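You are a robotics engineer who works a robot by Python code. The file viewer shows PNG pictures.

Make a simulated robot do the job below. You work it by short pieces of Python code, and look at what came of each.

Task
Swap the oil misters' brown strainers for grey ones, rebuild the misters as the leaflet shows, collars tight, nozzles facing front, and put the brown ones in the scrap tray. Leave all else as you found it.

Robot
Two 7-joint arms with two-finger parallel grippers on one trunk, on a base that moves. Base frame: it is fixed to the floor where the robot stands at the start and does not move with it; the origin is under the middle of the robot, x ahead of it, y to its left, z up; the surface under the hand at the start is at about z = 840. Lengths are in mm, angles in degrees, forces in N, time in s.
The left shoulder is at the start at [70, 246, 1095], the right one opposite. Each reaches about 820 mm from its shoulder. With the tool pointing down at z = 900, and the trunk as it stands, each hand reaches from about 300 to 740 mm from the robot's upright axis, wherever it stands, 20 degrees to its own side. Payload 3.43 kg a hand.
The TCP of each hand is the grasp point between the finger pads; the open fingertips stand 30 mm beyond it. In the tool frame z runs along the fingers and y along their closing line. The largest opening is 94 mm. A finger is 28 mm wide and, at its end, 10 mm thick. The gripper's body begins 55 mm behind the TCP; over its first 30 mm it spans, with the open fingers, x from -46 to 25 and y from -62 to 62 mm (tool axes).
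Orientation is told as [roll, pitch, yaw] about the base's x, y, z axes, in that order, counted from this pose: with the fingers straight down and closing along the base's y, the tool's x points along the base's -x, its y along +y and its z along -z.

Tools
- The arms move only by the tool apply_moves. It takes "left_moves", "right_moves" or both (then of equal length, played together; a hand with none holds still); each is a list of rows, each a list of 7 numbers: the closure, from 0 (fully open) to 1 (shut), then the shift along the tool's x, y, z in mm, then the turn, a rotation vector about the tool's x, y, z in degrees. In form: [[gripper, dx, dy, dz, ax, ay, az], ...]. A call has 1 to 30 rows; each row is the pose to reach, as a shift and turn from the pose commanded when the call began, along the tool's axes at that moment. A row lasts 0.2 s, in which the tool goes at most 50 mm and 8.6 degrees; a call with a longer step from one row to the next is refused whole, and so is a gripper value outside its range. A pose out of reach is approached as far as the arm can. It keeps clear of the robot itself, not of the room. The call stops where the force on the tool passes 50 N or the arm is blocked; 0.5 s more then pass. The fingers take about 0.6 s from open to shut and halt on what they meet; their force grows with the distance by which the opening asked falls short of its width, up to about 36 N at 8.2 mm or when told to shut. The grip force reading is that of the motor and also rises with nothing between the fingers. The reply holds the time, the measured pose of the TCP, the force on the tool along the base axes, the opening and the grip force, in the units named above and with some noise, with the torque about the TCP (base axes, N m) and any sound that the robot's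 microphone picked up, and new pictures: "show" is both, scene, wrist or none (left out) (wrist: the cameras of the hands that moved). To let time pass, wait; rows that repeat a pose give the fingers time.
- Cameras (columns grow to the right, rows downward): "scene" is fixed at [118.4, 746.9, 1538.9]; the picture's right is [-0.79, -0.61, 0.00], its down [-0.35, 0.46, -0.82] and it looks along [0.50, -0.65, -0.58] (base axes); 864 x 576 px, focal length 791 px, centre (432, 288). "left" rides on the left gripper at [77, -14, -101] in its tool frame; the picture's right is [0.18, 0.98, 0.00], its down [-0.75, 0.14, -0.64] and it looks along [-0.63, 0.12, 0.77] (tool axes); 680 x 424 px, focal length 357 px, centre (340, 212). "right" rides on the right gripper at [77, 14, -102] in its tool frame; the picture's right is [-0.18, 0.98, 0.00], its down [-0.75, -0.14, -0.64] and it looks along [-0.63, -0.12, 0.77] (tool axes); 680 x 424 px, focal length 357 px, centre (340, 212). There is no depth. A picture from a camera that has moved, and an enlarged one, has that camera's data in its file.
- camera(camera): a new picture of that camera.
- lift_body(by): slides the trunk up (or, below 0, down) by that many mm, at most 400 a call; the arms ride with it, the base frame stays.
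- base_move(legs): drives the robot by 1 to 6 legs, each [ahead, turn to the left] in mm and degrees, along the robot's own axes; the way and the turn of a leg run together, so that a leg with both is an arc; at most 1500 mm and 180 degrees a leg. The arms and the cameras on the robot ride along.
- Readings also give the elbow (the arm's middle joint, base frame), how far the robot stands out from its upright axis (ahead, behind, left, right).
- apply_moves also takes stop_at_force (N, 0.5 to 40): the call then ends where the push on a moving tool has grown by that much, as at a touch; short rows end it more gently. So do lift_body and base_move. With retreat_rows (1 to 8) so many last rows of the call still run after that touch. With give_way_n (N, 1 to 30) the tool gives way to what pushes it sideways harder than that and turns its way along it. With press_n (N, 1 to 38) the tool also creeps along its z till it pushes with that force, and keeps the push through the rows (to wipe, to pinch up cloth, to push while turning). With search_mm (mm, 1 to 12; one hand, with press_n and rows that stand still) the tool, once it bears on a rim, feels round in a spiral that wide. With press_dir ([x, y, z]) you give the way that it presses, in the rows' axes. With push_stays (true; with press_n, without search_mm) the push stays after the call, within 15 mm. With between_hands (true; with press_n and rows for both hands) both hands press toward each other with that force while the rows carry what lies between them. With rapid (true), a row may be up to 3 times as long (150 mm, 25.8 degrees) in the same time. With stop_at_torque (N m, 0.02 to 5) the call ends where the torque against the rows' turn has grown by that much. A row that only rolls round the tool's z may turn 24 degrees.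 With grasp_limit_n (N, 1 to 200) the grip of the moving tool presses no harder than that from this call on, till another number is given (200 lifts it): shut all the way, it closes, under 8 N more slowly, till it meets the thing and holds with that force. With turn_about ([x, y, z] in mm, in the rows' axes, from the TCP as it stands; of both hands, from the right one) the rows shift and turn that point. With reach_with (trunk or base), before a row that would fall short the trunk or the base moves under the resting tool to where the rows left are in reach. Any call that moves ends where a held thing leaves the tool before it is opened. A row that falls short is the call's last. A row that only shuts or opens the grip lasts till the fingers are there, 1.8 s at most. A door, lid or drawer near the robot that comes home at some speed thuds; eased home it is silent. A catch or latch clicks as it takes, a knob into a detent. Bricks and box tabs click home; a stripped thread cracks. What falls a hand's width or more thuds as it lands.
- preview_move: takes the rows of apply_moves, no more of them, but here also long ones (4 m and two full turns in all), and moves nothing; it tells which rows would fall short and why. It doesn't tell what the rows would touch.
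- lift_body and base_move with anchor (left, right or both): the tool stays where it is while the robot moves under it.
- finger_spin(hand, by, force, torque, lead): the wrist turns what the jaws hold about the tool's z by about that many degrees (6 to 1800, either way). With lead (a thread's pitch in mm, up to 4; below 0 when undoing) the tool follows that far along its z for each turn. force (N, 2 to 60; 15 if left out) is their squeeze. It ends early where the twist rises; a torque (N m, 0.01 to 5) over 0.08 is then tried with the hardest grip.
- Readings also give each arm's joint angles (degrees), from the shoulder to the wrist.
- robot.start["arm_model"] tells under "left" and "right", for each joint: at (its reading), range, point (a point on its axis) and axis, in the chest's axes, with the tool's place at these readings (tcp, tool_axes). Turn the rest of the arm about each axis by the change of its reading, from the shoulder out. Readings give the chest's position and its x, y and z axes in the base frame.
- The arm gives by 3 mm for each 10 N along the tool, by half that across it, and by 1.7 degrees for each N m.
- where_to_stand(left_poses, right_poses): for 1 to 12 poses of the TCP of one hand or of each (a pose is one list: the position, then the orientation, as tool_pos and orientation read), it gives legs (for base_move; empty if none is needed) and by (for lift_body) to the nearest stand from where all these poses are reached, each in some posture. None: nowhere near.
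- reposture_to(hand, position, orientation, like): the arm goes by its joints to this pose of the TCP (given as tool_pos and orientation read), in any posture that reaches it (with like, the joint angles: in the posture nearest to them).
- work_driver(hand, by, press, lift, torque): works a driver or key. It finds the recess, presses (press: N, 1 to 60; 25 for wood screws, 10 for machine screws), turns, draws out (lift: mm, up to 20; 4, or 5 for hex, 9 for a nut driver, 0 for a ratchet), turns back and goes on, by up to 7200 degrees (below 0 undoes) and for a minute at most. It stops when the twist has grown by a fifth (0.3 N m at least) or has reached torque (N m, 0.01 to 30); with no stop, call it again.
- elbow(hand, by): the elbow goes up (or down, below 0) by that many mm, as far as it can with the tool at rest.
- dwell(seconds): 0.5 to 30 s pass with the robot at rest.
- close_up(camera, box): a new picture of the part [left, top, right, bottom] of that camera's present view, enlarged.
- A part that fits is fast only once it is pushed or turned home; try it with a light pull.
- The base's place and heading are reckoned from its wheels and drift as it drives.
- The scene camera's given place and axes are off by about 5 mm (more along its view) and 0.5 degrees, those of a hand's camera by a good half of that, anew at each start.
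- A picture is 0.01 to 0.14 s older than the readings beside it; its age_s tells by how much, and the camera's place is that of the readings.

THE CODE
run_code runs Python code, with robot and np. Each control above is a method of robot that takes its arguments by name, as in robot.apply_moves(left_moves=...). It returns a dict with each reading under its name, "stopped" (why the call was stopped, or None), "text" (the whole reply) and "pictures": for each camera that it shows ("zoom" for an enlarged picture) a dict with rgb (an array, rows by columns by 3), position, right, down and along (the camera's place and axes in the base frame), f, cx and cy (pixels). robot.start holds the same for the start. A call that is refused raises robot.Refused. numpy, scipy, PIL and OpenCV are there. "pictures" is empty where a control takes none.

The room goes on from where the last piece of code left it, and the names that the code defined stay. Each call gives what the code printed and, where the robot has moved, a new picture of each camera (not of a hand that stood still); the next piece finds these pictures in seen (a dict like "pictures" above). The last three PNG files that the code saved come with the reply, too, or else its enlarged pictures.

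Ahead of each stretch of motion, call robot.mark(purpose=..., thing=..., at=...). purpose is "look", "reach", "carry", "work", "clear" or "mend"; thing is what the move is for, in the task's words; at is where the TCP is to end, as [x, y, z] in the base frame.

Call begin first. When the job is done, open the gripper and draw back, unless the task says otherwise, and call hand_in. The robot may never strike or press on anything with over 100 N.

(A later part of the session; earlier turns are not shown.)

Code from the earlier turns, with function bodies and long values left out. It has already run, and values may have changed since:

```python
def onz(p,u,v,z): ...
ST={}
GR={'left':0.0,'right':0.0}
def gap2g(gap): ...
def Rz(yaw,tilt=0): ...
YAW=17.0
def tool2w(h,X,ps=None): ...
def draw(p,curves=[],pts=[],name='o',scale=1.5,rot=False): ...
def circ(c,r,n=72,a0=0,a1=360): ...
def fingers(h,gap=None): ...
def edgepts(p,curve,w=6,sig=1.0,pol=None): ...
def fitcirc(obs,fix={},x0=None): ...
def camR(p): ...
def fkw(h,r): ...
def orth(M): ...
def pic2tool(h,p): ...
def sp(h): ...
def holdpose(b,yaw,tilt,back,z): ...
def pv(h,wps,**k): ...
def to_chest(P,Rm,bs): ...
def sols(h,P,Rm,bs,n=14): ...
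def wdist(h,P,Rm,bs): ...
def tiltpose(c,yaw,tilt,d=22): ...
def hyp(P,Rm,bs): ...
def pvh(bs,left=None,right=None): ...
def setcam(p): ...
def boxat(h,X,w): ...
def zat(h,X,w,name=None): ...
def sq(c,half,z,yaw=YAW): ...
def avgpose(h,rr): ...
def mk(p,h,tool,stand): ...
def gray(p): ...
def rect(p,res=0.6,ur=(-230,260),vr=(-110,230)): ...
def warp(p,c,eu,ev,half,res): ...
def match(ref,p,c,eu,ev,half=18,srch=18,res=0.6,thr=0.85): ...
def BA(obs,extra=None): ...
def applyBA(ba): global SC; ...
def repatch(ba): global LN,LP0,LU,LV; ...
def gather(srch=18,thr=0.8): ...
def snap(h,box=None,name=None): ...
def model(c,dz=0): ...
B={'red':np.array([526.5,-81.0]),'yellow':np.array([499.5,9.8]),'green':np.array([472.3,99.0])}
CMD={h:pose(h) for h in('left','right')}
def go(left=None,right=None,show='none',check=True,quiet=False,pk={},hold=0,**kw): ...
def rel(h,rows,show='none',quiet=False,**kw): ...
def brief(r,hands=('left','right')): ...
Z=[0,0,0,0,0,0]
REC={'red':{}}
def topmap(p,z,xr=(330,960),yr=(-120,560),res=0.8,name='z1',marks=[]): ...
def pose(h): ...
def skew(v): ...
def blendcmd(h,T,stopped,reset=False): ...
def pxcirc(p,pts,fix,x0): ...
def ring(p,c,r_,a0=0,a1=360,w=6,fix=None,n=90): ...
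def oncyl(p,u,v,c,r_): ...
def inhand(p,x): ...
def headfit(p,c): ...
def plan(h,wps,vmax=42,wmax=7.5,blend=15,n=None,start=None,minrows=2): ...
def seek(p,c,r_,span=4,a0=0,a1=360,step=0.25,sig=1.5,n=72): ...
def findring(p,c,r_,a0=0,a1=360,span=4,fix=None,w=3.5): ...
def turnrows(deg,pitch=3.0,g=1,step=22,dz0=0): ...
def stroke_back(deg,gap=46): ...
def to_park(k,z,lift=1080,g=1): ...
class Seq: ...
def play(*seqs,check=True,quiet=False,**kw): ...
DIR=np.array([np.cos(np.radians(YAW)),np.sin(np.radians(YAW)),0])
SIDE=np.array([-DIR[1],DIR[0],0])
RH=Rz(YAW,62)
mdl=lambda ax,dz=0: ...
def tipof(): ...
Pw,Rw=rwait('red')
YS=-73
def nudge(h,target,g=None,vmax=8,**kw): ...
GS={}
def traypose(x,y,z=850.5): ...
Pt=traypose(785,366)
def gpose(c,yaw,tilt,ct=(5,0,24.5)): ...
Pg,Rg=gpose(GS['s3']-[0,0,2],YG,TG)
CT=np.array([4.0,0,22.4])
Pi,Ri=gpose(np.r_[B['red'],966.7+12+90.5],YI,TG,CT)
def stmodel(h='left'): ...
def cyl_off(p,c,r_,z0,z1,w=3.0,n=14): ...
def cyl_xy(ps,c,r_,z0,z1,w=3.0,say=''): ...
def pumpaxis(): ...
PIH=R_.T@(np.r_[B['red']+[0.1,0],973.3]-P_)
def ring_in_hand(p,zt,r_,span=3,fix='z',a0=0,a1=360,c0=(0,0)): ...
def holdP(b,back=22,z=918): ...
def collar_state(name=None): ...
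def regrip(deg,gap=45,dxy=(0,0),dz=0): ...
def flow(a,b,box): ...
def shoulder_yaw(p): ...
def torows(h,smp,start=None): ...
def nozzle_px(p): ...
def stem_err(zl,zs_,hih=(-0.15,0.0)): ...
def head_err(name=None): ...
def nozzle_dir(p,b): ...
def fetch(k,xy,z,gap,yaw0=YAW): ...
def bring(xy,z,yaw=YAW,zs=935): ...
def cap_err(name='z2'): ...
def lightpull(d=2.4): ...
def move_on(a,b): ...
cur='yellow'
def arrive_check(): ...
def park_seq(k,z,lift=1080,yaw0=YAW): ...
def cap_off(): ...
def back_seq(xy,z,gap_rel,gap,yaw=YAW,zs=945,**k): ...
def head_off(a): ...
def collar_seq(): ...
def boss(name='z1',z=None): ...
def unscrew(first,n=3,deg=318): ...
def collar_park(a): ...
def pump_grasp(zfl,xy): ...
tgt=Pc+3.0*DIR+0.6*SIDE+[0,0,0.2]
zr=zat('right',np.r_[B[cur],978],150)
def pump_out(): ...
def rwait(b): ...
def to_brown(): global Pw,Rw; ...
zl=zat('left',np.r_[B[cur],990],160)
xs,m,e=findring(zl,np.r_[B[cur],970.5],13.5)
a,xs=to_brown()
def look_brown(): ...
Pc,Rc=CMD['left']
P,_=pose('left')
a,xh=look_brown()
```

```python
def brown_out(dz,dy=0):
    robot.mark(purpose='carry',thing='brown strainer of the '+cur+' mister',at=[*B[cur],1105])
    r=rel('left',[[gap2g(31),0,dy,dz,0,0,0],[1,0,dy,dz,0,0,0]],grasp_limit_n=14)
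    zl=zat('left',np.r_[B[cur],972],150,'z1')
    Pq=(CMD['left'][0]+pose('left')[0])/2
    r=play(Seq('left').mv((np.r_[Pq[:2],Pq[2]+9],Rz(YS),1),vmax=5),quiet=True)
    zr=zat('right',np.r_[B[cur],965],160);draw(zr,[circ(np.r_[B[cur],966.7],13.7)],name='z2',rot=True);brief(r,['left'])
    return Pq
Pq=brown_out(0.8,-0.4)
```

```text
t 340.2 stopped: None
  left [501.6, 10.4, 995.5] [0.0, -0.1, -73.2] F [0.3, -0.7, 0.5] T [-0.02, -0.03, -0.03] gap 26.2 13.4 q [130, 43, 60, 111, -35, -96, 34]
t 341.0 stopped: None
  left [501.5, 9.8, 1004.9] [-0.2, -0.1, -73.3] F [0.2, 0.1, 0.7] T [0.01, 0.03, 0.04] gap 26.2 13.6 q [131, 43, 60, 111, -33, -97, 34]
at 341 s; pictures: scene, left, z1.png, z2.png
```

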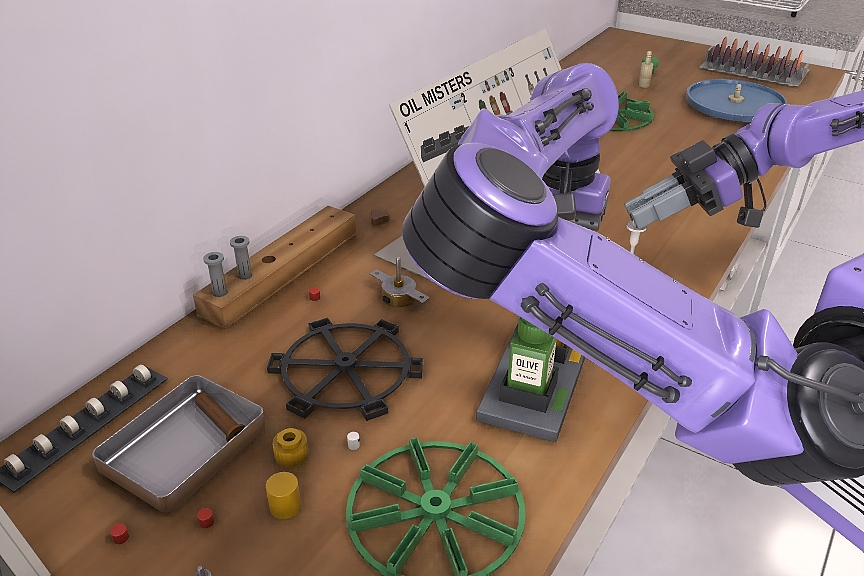

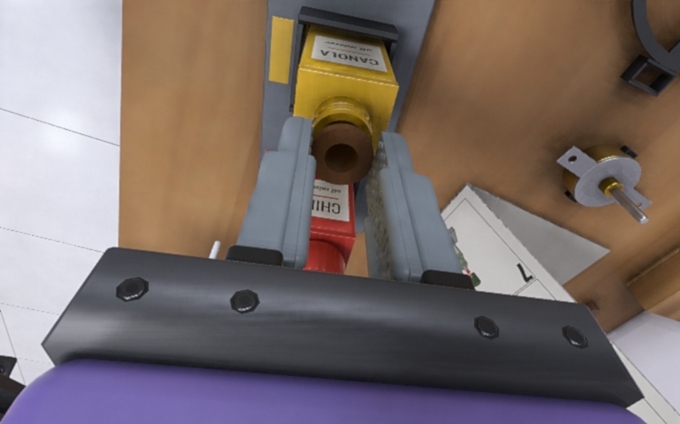

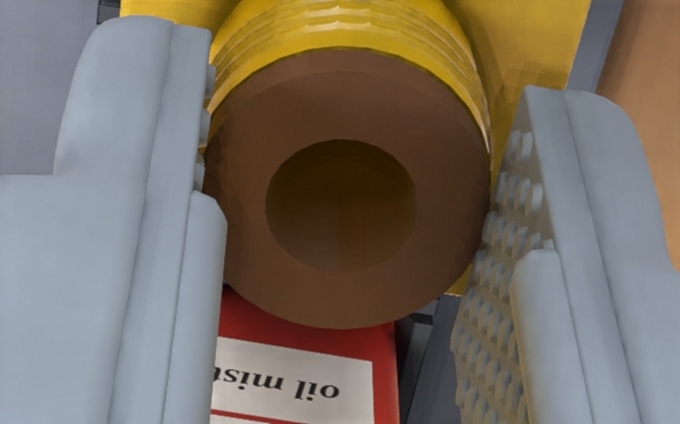

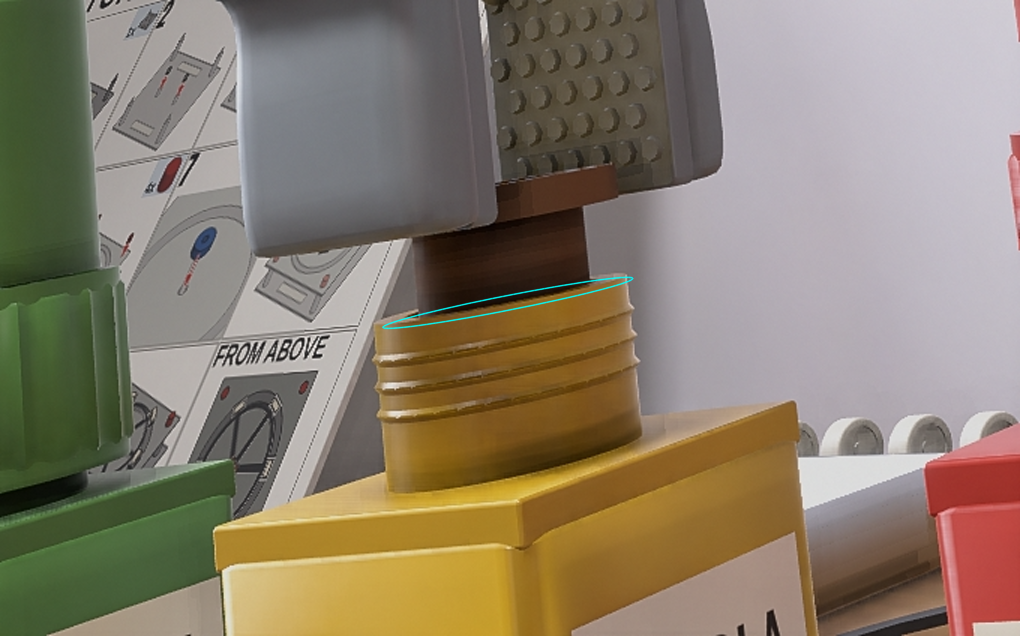

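```python
S_=snap('scene');print('first lies',onz(S_,199,396,852),onz(S_,236,431,854))
RTR=Rz(-10,48)
def to_tray(x,y):
    global Pt
    Pt=traypose(x,y)
    r=play(Seq('left').mv((np.r_[Pq[:2],1106],Rz(YS),1),vmax=24),quiet=True)
    zr=zat('right',np.r_[B[cur],1000],260);draw(zr,[circ(np.r_[B[cur],966.7],13.7)],name='z2',rot=True)
    L=Seq('left').mv((np.r_[B[cur]+[75,20],1118],Rz(-62,5),1),(np.array([660,max(230,B[cur][1]+170),1085]),Rz(-33,28),1),(Pt+[-10,-5,75],RTR,1),(Pt+[-2,0,30],RTR,1),(Pt,RTR,1))
    robot.mark(purpose='carry',thing='brown strainer to the scrap tray',at=Pt.tolist())
    r=play(L)
to_tray(782,408)
```

```text
first lies [792.55 352.34 852.  ] [709.16 364.63 854.  ]
t 346.6 stopped: None
  left [693.6, 423.8, 927.8] [-0.1, -47.9, -9.7] F [-0.3, -0.2, 0.2] T [0.0, 0.01, -0.02] gap 26.1 12.6 q [143, 113, 47, 100, -94, -61, 20]
  elbows [227.1, 497.1, 1006.3] [98.0, -506.4, 1161.7]
at 347 s; pictures: scene, left, z2.png
```

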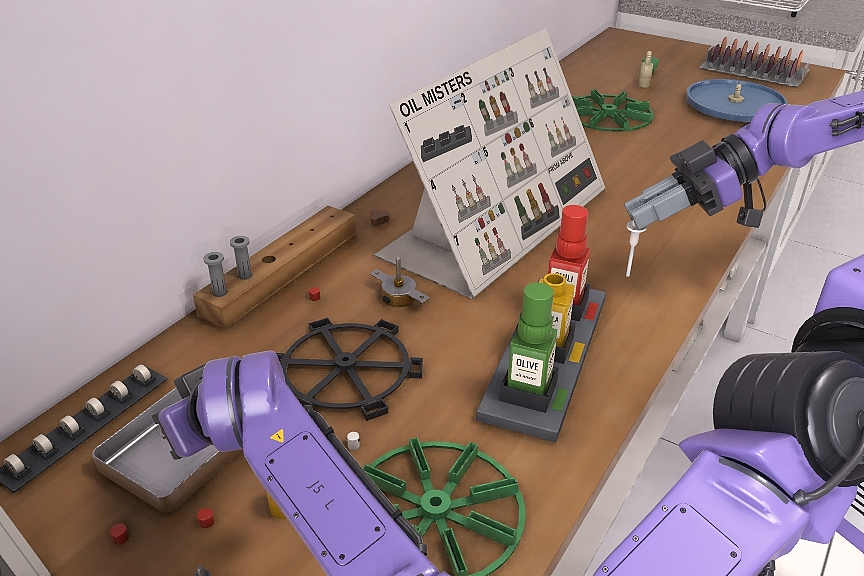

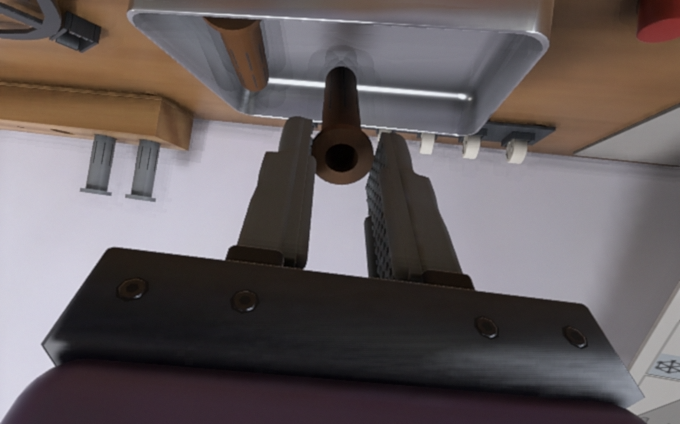

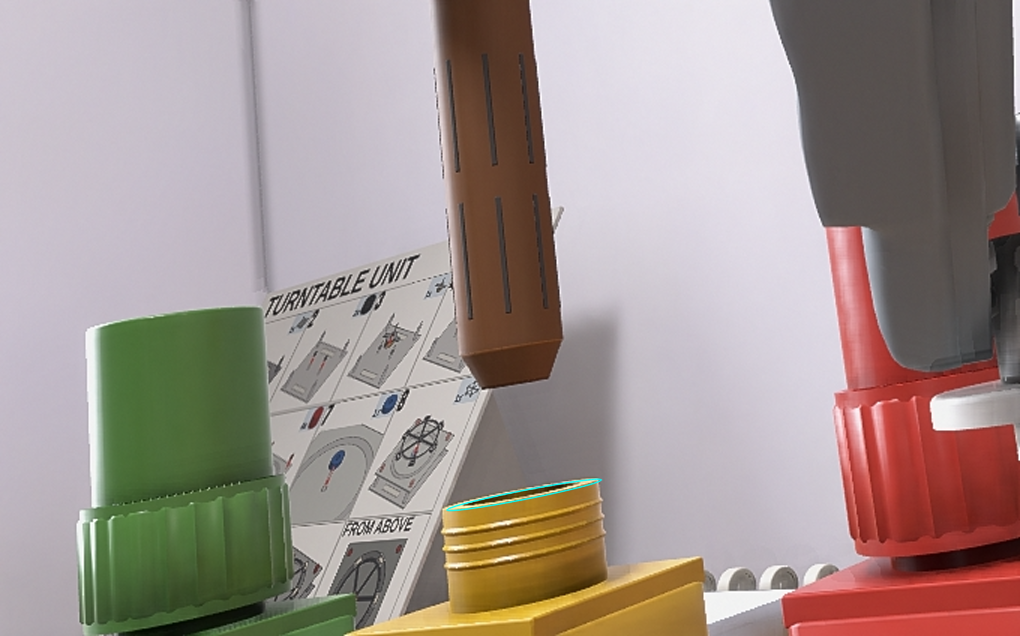

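```python
def to_grey(s,tilt,yaw):
    global Pg,Rg
    Pg,Rg=gpose(GS[s]-[0,0,2],yaw,tilt,(5.5,0,25.3));g=gap2g(37)
    robot.mark(purpose='clear',thing='brown strainer in the scrap tray',at=(Pt+[0,0,50]).tolist())
    r=play(Seq('left').grip(g,3),quiet=True)
    robot.mark(purpose='reach',thing='grey strainer',at=Pg.tolist())
    r=play(Seq('left').mv((Pt+[10,-15,60],RTR,g),(Pg-75*Rg[:,2]+[0,40,8],Rg,g),(Pg-32*Rg[:,2],Rg,g)))
    zl=zat('left',GS[s],140);x,m,e=findring(zl,GS[s],6.9,span=2.5,fix={'z':939.4});print('  grey',x,m,GS[s])
    d=x[:3]-GS[s];lat=Rg[:,1];d=(d@lat)*lat
    if np.linalg.norm(d)>3: raise Exception('look')
    r=play(Seq('left').mv((Pg+d,Rg,gap2g(35)),vmax=16))
    zl=zat('left',GS[s],140);x,m,e=findring(zl,GS[s],6.9,span=2.5,fix={'z':939.4})
    ih=inhand(zl,GS[s]-[0,0,2]);print('  in hand',ih,inhand(zl,x[:3]-[0,0,2]));draw(zl,[circ(GS[s],13.5),circ(GS[s],6.9)]+fingers('left'),name='z1',rot=True)
    return ih
TG=42;ih=to_grey('s1',TG,0)
```

```text
t 350.2 stopped: None
  left [873.1, 217.2, 981.8] [-0.3, -42.0, 0.0] F [-0.1, 0.3, 0.5] T [0.02, 0.04, 0.0] gap 37.1 0.1 q [116, 43, 44, 58, -70, -48, 48]
  elbows [431.2, 323.7, 1175.7] [98.0, -506.4, 1161.7]
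  grey [907.96 216.17 939.4    6.83] 0.009619184104704637 [909.15 216.83 939.44]
t 351.7 stopped: None
  left [895.4, 217.1, 961.2] [-0.3, -42.0, 0.1] F [0.2, -0.2, 0.6] T [0.03, 0.03, -0.02] gap 35.2 0.1 q [108, 39, 47, 46, -64, -46, 41]
  elbows [446.3, 298.3, 1153.6] [98.0, -506.4, 1161.7]
  in hand [ 5.57 -0.26 26.38] [ 3.53 -0.46 28.27]
at 352 s; pictures: scene, left, z1.png
```

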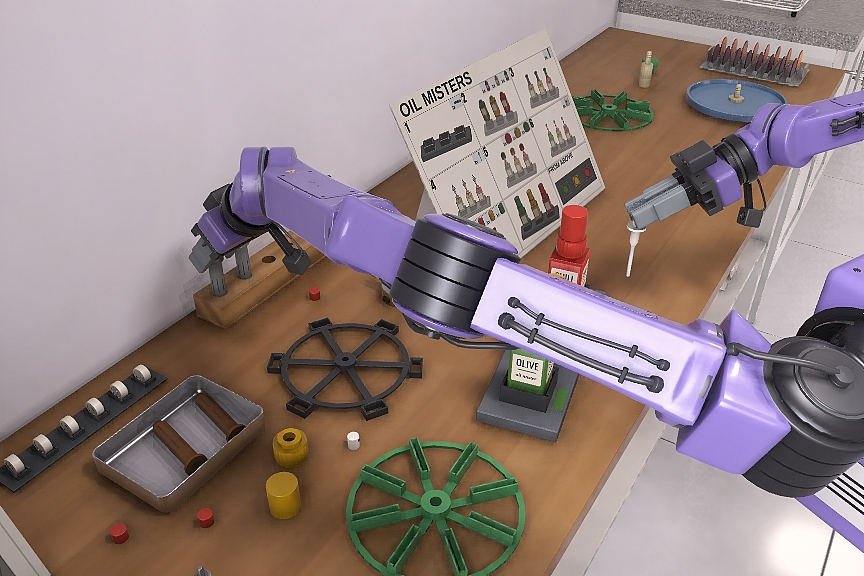

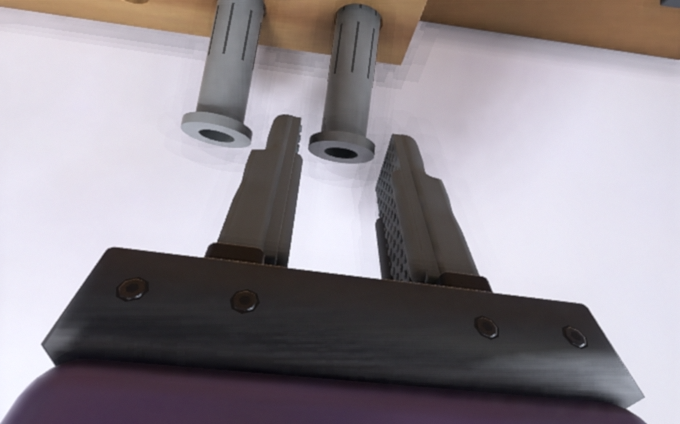

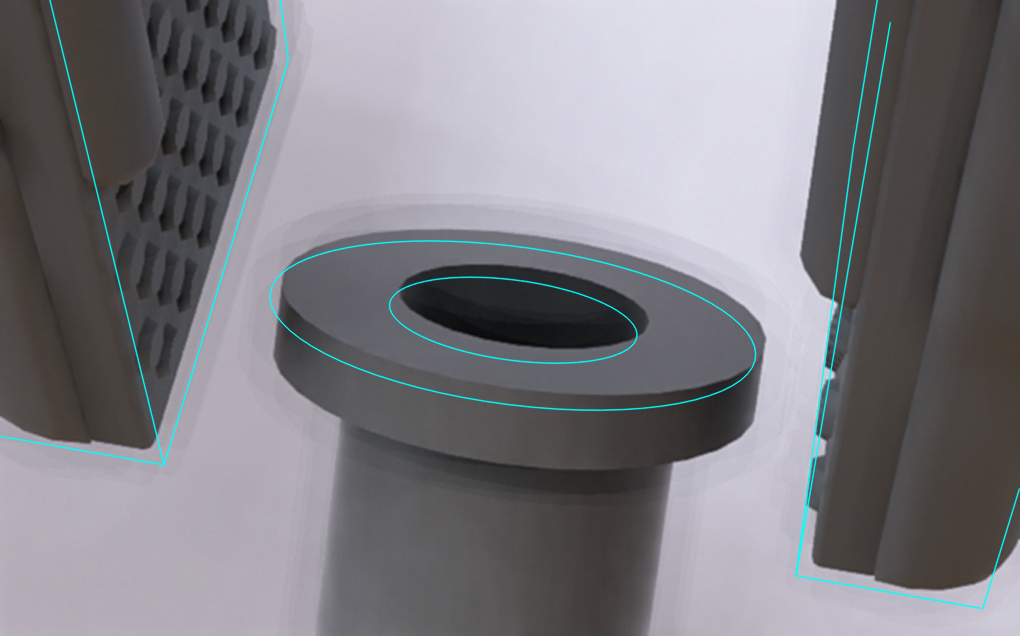

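```python
def grey_carry(ct,yaw,vias):
    global CT,Pi,Ri
    r=rel('left',[[1]+Z],grasp_limit_n=16);CT=np.array(ct,float)
    if not 24<ST['left_finger_gap']<27.5: raise Exception('grip?')
    P0,R0g=CMD['left'];Pi,Ri=gpose(np.r_[B[cur],966.7+12+90.5],yaw,TG,CT)
    robot.mark(purpose='carry',thing='grey strainer into the '+cur+' mister',at=Pi.tolist())
    r=play(Seq('left').mv((P0+[0,0,48],R0g,1),vmax=16),quiet=True)
    r=play(Seq('left').mv((P0+[-25,0,80],R0g,1),*[(np.array(p,float),Rz(y,TG),1) for p,y in vias],(Pi+[4,3,28],Ri,1),(Pi,Ri,1)))
    return grey_look()
def grey_look():
    zr=zat('right',np.r_[B[cur],990],150);zs_=zat('scene',np.r_[B[cur],995],144,'z1');zl=snap('left');c=tool2w('left',CT)
    draw(zr,stmodel()+[circ(np.r_[B[cur],966.7],13.7)],name='z2',rot=True)
    t=cyl_off(zr,c,9.2,c[2]-83,c[2]-74,w=4);n=cyl_off(zr,B[cur],13.7,964.3,966.2);l=cyl_off(zl,c,9.2,c[2]-45,c[2]-30)
    ts=cyl_off(zs_,c,9.2,c[2]-80,c[2]-70,w=4);ns=cyl_off(zs_,B[cur],13.7,964.3,966.2)
    e_r=n[1]-(t[1]+t[0]@(c[:2]-B[cur]));e_l=-(l[1]*2+l[0]@(c[:2]-B[cur]));e_s=ns[1]-(ts[1]+ts[0]@(c[:2]-B[cur]))
    print('  flange',c,'B',B[cur]);print('  right',t[0],round(e_r,2),t[1:],n[1:]);print('  left',l[0],round(e_l,2),l[1:]);print('  scene',ts[0],round(e_s,2),ts[1:],ns[1:])
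    err=np.linalg.solve(np.array([t[0],l[0]]),[e_r,e_l]);print('  err',err);return err
B[cur]=np.array([500.7,10.4])
err=grey_carry([5.0,0,25.8],8,[([760,200,1100],0),([590,55,1125],6)])
```

```text
t 352.5 stopped: None
  left [895.5, 217.4, 960.8] [-0.3, -42.0, 0.0] F [-0.4, 0.2, -0.1] T [0.0, -0.03, 0.01] gap 26.1 14.1 q [108, 39, 47, 46, -64, -46, 41]
t 357.5 stopped: None
  left [487.3, 8.9, 1091.2] [0.2, -42.2, 8.0] F [-0.4, 0.9, -0.5] T [-0.01, -0.01, 0.0] gap 26.1 14.4 q [154, 34, 57, 128, -56, -98, 138]
  elbows [339.6, 312.3, 1319.4] [98.0, -506.4, 1161.7]
  flange [ 501.06   10.61 1068.96] B [500.7  10.4]
  right [-0.89  0.46] 1.38 (np.float64(-0.13999999999999657), np.float64(0.10000000000000009)) (np.float64(1.0200000000000036), np.float64(0.14000000000000012))
  left [-0.25  0.97] 0.64 (np.float64(-0.3799999999999977), np.float64(0.10000000000000009))
  scene [0.89 0.45] -0.32 (np.float64(-0.23999999999999666), np.float64(-0.2400000000000002)) (np.float64(-0.13999999999999746), np.float64(0.06000000000000005))
  err [-1.4  0.3]
at 358 s; pictures: scene, left, z1.png, z2.png
```

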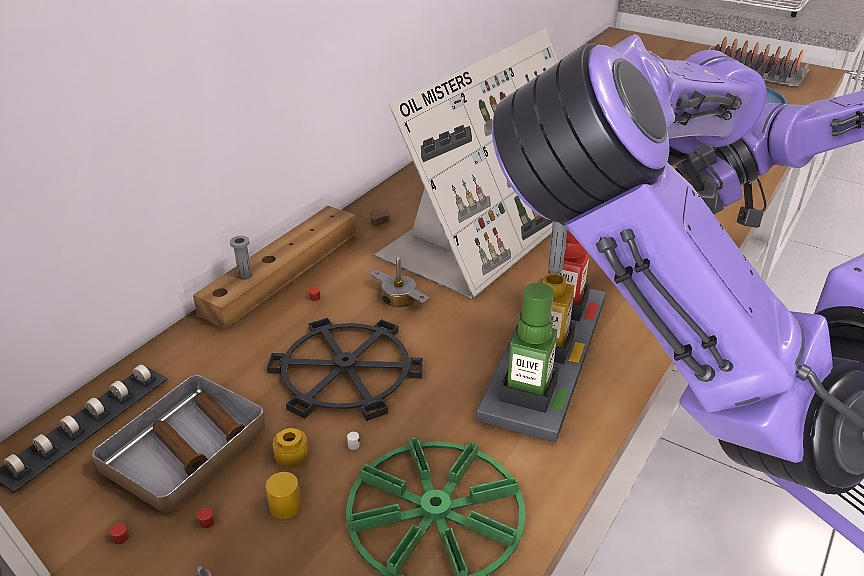

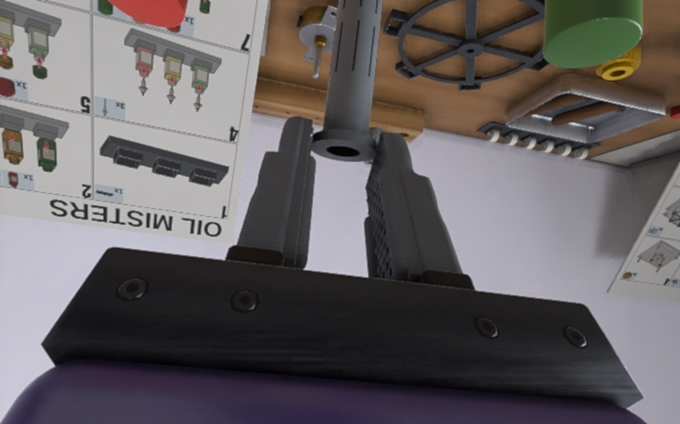

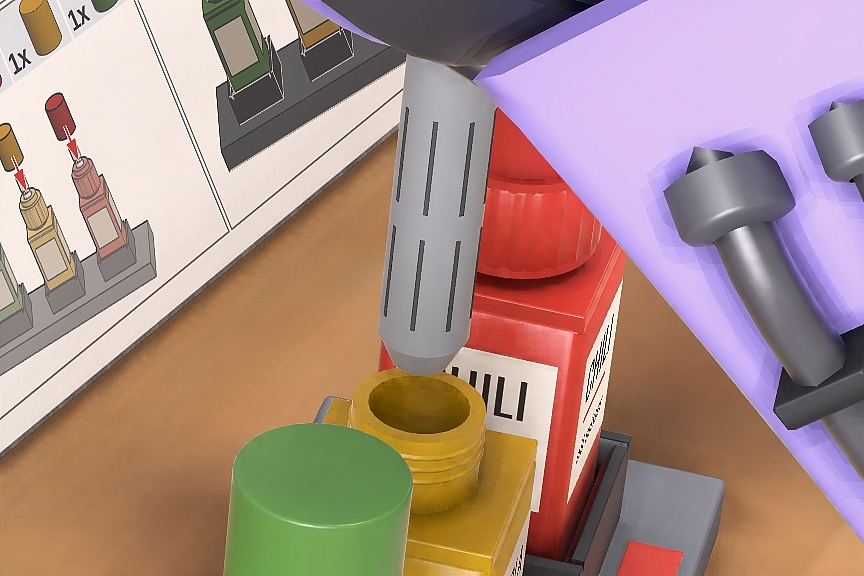

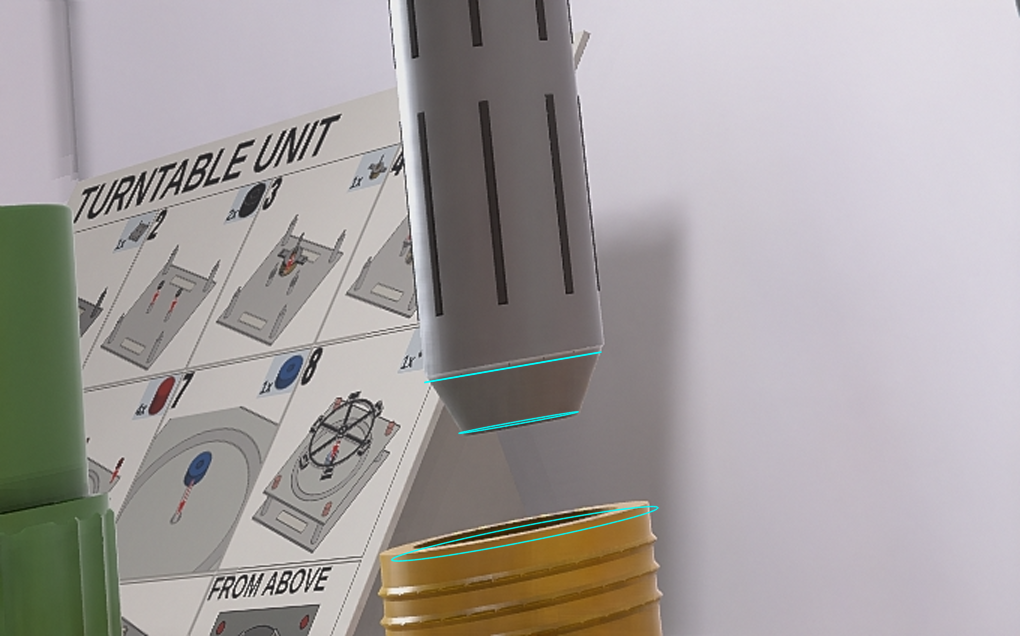

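```python
def grey_in(d):
    Pm=pose('left')[0];Pc,Rc=CMD['left'];d=np.r_[d,0]
    zt=966.7+13*np.sin(np.radians(TG))+29.5*np.cos(np.radians(TG))+0.6
    Pe=np.r_[(Pc+d)[:2],Pc[2]+zt-Pm[2]]
    robot.mark(purpose='carry',thing='grey strainer into the '+cur+' mister',at=Pe.tolist())
    r=play(Seq('left').mv((Pc+d+[0,0,-8],Rc,1),(Pe,Rc,1),vmax=10,blend=2),stop_at_force=3.5)
    if r['stopped'] and pose('left')[0][2]>zt+4: raise Exception('stuck')
    robot.mark(purpose='clear',thing='grey strainer in the '+cur+' mister',at=(Pe+[0,0,70]).tolist())
    r=play(Seq('left').grip(gap2g(37),3),quiet=True)
    zr=zat('right',np.r_[B[cur],970],120);zl=zat('left',np.r_[B[cur],970],140)
    xy=cyl_xy([zr,zl],B[cur],13.5,967.5,969.8,say='  flange');draw(zr,[circ(np.r_[xy,970.6],13.5)],name='z1',rot=True);draw(zl,[circ(np.r_[xy,970.6],13.5)],name='z2',rot=True);return xy
xy=grey_in([-1.1,0.7])
```

```text
t 361.9 stopped: None
  left [488.2, 9.3, 997.8] [0.1, -42.1, 7.9] F [0.3, -0.3, 0.1] T [0.04, 0.0, 0.0] gap 26.1 13.8 q [145, 30, 51, 134, -71, -91, 149]
  elbows [370.2, 284.5, 1298.3] [98.0, -506.4, 1161.7]
  flange [498.76  10.22] offs [1.64 0.3 ] dr [-0.04 -0.02]
at 363 s; pictures: scene, left, z1.png, z2.png
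```

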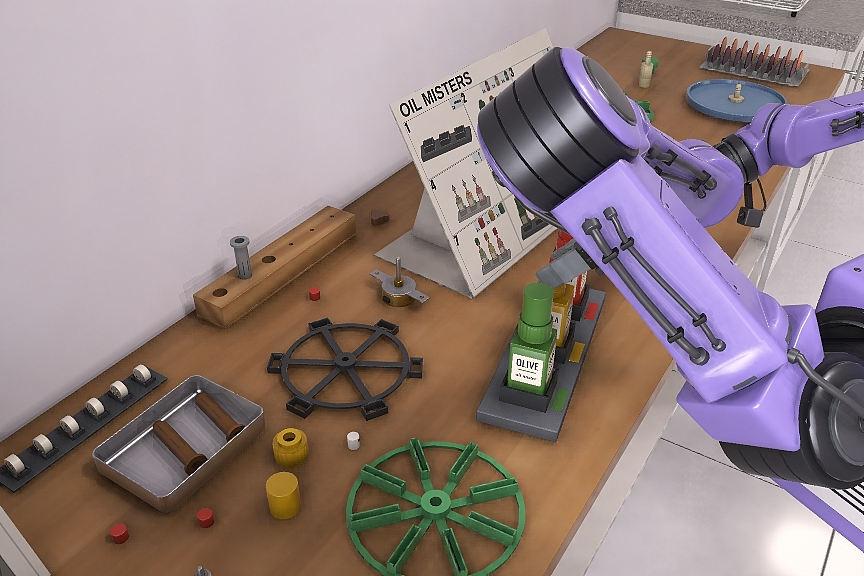

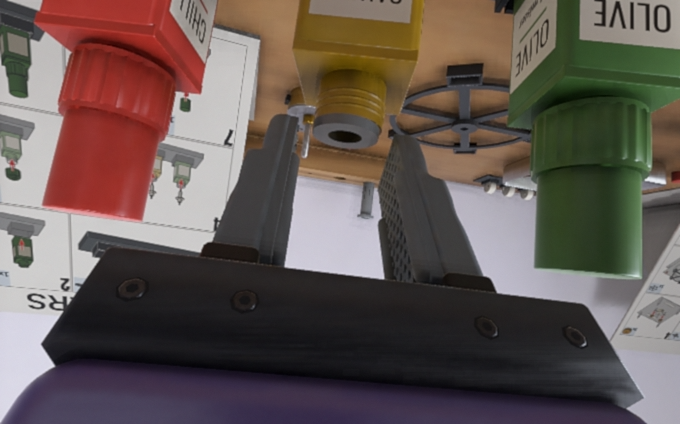

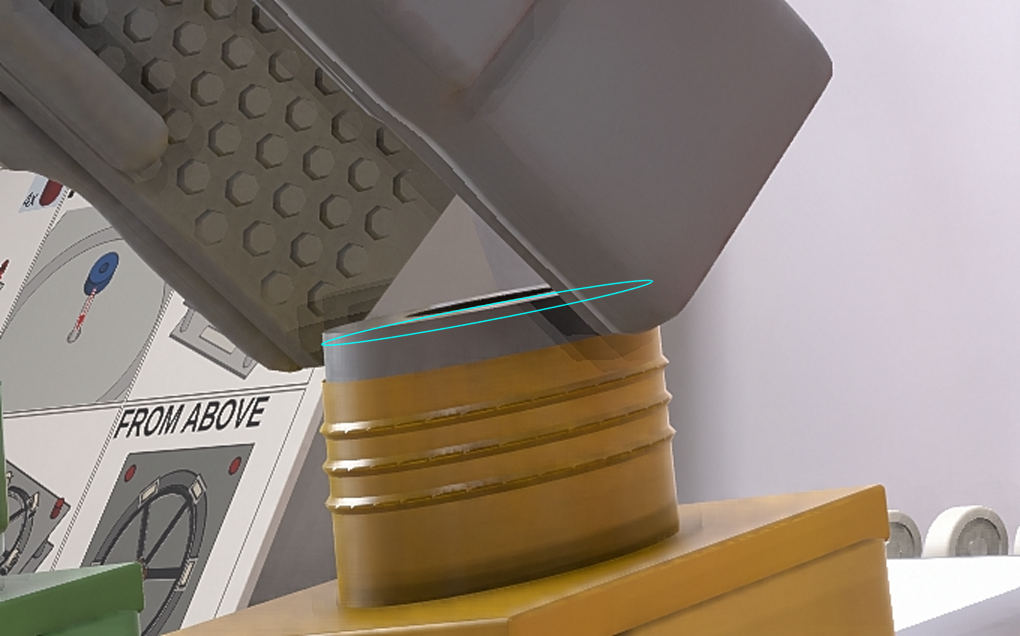

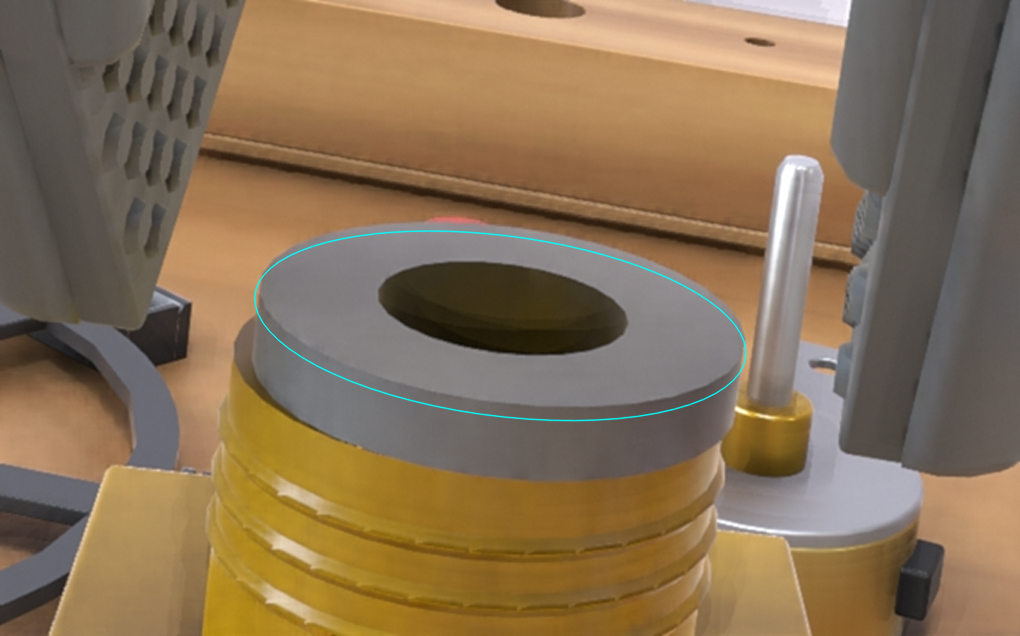

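```python
def pump_back(via):
    Pc,Rc=CMD['left'];cp=REC[cur]['collar_park'][0];g=GR['left']
    L=Seq('left').mv((Pc+[0,0,75],Rc,g),*via,(np.r_[cp[:2]+[-5,-20],1000],Rz(YAW,3),gap2g(50)),(np.r_[cp[:2],935],Rz(YAW),gap2g(50)),(np.r_[cp[:2],905],Rz(YAW),gap2g(50)))
    Pp=np.r_[B[cur],1094]-PB*DIR
    R=Seq('right').wait(6).mv((Pw+[0,0,92]+15*SIDE,Rz(42,62),1),(Pp+[0,0,10]-55*DIR-45*SIDE,Rz(25,62),1),(Pp+[0,0,8]-5*DIR-4*SIDE,RH,1),(Pp,RH,1))
    robot.mark(purpose='carry',thing=cur+' mister pump',at=Pp.tolist())
    r=play(L,R)
    zs_=zat('scene',np.r_[B[cur],1005],144,'z1');zr=snap('right');c=tool2w('right',PIH)
    t=cyl_off(zs_,c,2.3,c[2]-78,c[2]-68);bd=cyl_off(zs_,c,5.8,c[2]-22,c[2]-12);n=cyl_off(zs_,B[cur],13.5,967.3,969.8);s=cyl_off(zr,c,5.8,c[2]-20,c[2]-10)
    k=t[0]@(c[:2]-B[cur]);print('  pump',c,'scene: tip',t[1]+k,t[2],'body',bd[1]+k,bd[2],'neck',n[1:],'| sideways',s[1]+s[0]@(c[:2]-B[cur]))
    zl=zat('left',np.r_[cp[:2],868],150);x,m,e=findring(zl,np.r_[cp[:2],870.2],13.5);print('  collar',x,m,inhand(zl,x));draw(zl,[circ(x[:3],x[3])],name='z2',scale=1);return x
B[cur]=np.array([499.9,10.1])
P_,R_=REC[cur]['pump'];PIH=R_.T@(np.r_[[500.4,10.6]+1.2*SIDE[:2],973.6]-P_);PB=(np.r_[500.4,10.6,0]-P_*[1,1,0])@DIR;print(PIH,PB)
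xc=pump_back([(np.array([575,120,1110.]),Rz(12,22),gap2g(45))])
```

```text
[16.45  0.12 27.46] 16.384538452224323
t 367.3 stopped: None
  left [640.5, 344.5, 904.7] [0.1, 0.0, 16.9] F [0.9, -0.1, 0.1] T [0.0, 0.01, 0.01] gap 50.4 0.2 q [136, 79, 37, 90, -51, -100, 74]
  right [484.0, 5.3, 1093.6] [0.0, -62.0, 16.8] F [-0.9, 0.0, -0.1] T [0.01, -0.01, 0.01] gap 11.5 21.0 q [134, 10, 73, 116, -108, -57, 111]
  elbows [332.5, 462.7, 1133.7] [197.7, -335.5, 1295.0]
  pump [ 499.89   10.32 1066.36] scene: tip -0.6468953880309328 0.14000000000000012 body -0.5668953880309328 -0.020000000000000018 neck (np.float64(-0.0799999999999974), np.float64(-0.040000000000000036)) | sideways 0.5621141163643988
  collar [641.09 343.74 870.2   13.57] 0.023352318617183343 [-0.55 -0.97 34.57]
at 367 s; pictures: scene, right, left, z1.png, z2.png
```

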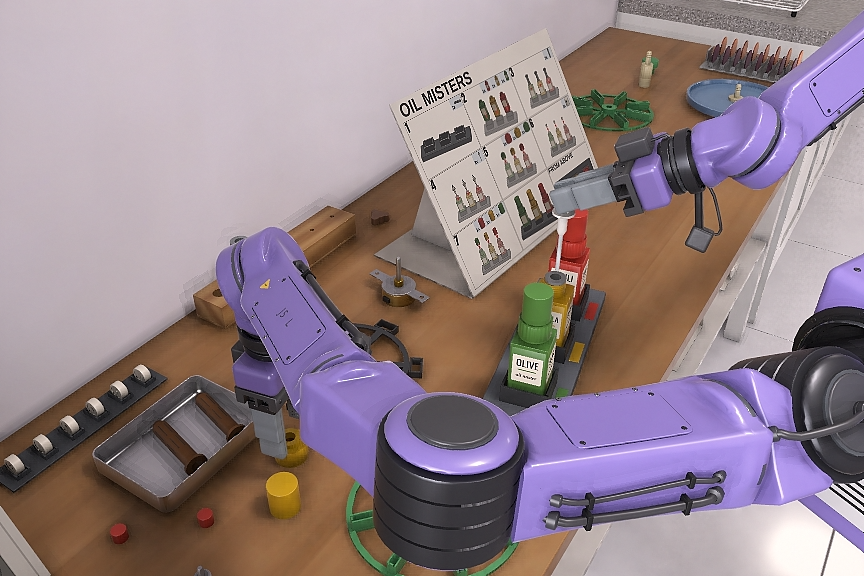

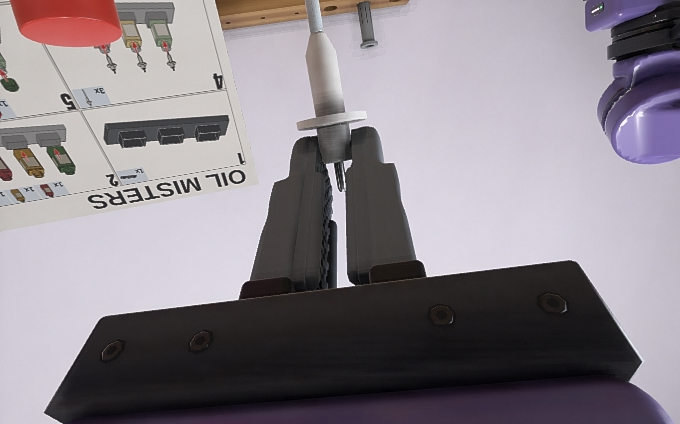

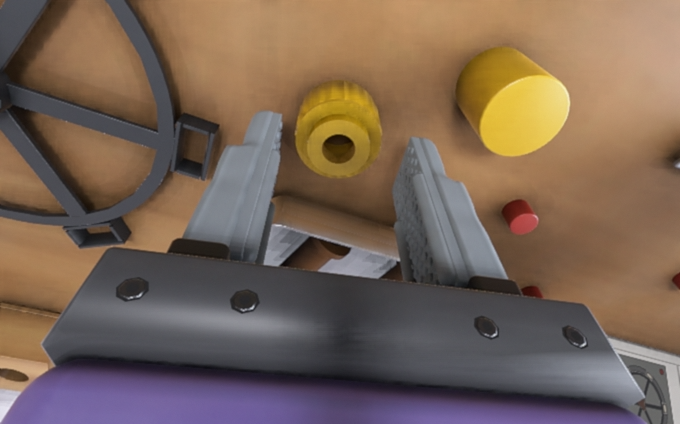

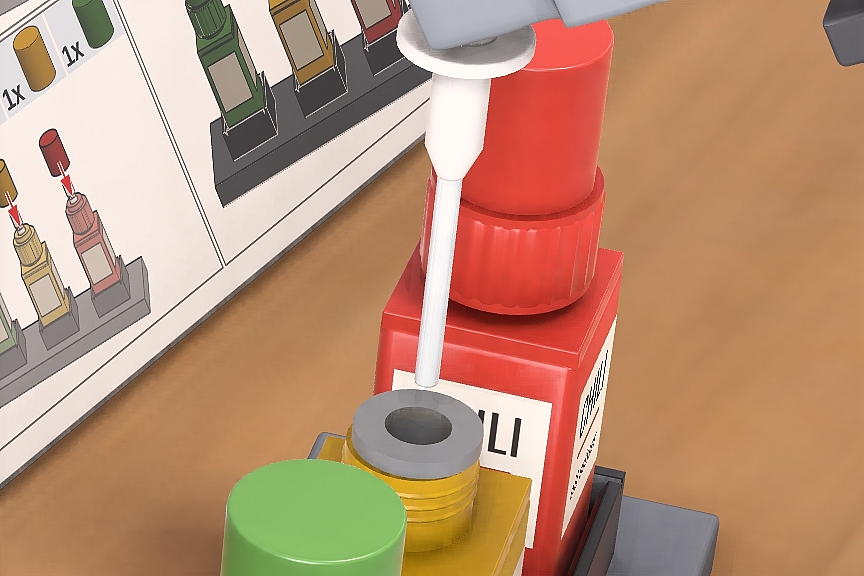

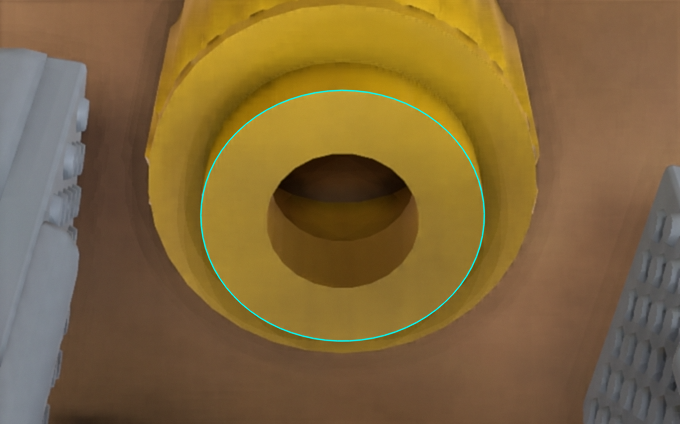

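```python
import inspect
print(pose('left'),pose('right'))
print(cur,B,REC.keys(),xc)
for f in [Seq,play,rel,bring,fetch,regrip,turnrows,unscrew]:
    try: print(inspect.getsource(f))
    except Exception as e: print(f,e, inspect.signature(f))
```

```text
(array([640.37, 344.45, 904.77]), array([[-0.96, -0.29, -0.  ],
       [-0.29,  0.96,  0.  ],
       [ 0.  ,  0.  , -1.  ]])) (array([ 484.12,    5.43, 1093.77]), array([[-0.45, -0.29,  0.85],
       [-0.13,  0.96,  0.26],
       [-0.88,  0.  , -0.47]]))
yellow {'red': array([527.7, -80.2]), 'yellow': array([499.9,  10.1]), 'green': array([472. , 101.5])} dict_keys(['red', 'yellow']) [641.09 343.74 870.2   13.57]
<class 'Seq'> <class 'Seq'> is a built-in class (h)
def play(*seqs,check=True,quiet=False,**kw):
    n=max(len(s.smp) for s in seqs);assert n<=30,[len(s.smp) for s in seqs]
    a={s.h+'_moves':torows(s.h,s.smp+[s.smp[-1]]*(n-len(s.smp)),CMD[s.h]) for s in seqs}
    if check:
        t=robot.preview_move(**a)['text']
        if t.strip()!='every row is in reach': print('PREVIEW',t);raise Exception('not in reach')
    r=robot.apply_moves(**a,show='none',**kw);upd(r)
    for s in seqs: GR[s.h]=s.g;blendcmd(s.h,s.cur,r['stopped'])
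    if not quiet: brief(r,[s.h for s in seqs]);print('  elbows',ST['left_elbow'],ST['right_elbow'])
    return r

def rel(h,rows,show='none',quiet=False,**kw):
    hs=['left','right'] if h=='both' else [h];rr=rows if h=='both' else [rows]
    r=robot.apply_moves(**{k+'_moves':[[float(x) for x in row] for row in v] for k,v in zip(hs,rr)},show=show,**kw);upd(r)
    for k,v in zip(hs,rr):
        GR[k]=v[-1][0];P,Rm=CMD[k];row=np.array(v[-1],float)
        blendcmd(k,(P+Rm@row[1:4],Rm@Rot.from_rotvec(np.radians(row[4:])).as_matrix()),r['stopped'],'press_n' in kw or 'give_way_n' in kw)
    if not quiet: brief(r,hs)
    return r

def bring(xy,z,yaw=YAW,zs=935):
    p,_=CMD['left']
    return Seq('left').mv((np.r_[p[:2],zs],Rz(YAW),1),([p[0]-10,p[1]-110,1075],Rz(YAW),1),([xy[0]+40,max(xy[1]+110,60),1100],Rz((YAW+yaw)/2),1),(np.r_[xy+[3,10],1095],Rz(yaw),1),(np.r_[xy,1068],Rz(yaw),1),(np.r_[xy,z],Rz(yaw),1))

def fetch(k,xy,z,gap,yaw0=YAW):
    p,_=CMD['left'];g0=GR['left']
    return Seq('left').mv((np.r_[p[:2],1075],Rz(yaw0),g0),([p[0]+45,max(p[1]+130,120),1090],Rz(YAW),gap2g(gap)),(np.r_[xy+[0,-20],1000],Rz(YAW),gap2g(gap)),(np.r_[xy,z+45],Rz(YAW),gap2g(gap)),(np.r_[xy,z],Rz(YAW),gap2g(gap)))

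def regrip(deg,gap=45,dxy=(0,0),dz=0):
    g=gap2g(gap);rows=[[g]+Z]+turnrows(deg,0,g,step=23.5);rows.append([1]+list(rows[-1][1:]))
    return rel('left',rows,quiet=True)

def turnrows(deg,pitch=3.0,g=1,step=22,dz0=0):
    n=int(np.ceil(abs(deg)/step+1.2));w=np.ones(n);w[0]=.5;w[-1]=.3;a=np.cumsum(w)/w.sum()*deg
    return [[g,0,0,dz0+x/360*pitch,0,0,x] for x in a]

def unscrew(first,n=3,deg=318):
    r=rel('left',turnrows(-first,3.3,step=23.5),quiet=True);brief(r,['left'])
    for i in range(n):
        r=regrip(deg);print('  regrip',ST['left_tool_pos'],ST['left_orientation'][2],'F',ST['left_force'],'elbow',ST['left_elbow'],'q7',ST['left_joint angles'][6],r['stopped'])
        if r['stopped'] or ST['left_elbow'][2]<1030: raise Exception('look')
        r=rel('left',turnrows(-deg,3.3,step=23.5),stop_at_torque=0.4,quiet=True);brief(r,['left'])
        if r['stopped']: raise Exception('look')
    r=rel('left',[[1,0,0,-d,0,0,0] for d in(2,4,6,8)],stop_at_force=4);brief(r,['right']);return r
at 367 s; pictures: none, as the robot has not moved
```

```python
s=snap('scene',None,'a0');zr=zat('right',np.r_[B[cur],985],150,'a1');zl=snap('left',None,'a2')
```

```text
at 367 s; pictures: a0.png, a1.png, a2.png
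```

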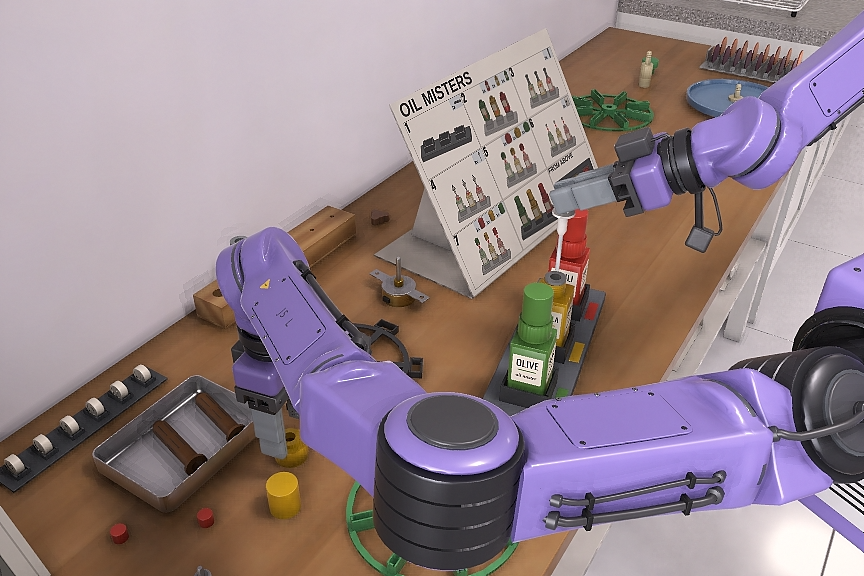

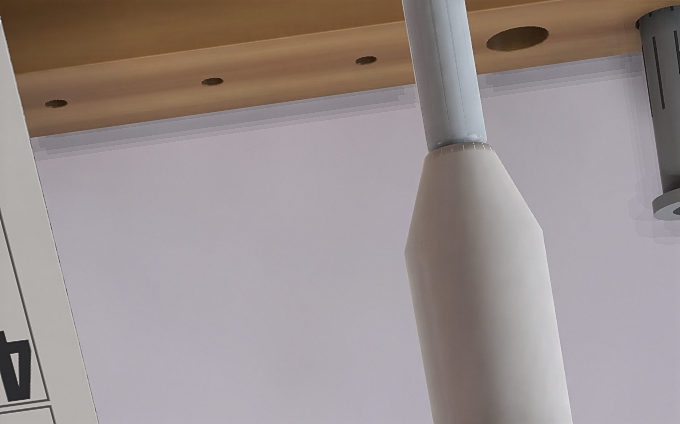

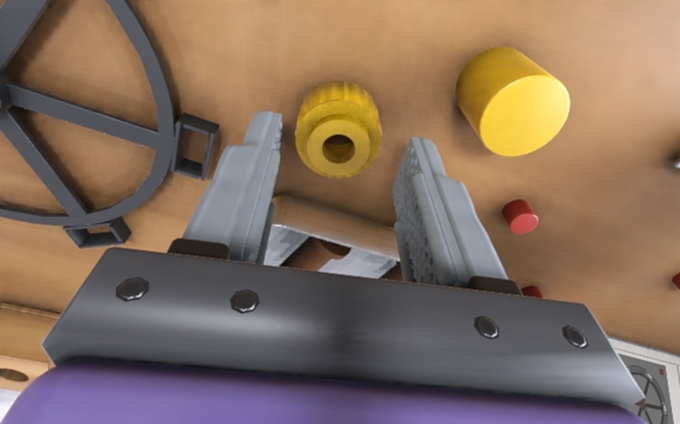

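```python
Pc,Rc=CMD['right'];d=np.r_[0.6*DIR[:2]-0.5*SIDE[:2],0]
Pe=np.r_[(Pc+d)[:2],1000.6]
R=Seq('right').mv((Pc+d+[0,0,-6],Rc,1),(Pe,Rc,1),vmax=10,blend=2)
L=Seq('left').mv((np.r_[xc[:2],877.3],Rz(YAW),gap2g(47)),vmax=8)
robot.mark(purpose='carry',thing='yellow mister pump',at=Pe.tolist())
r=play(L,R,stop_at_force=3.5)
zr=zat('right',np.r_[B[cur],978],150);draw(zr,mdl(B[cur]),name='z1',rot=True)
zs_=zat('scene',np.r_[B[cur],980],144,'z2')
zl=zat('left',np.r_[xc[:2],866],150);x,m,e=findring(zl,np.r_[xc[:2],870.2],13.5);print(x,m,inhand(zl,x));draw(zl,[circ(x[:3],x[3])],name='z3',scale=1)
```

```text
t 371.6 stopped: None
  left [640.0, 344.3, 876.3] [0.1, 0.1, 16.9] F [-0.2, -0.5, -0.3] T [-0.03, 0.01, -0.02] gap 47.2 0.0 q [133, 78, 35, 89, -54, -94, 71]
  right [486.3, 5.0, 1001.3] [0.0, -62.0, 16.7] F [0.6, -0.2, 1.0] T [-0.02, 0.0, -0.02] gap 11.5 21.1 q [123, 6, 67, 117, -125, -62, 125]
  elbows [333.4, 464.0, 1130.5] [237.9, -324.8, 1245.9]
[641.01 344.35 870.2   13.62] 0.017326977886549244 [-0.22  0.01  6.49]
at 372 s; pictures: scene, right, left, z1.png, z2.png, z3.png
```

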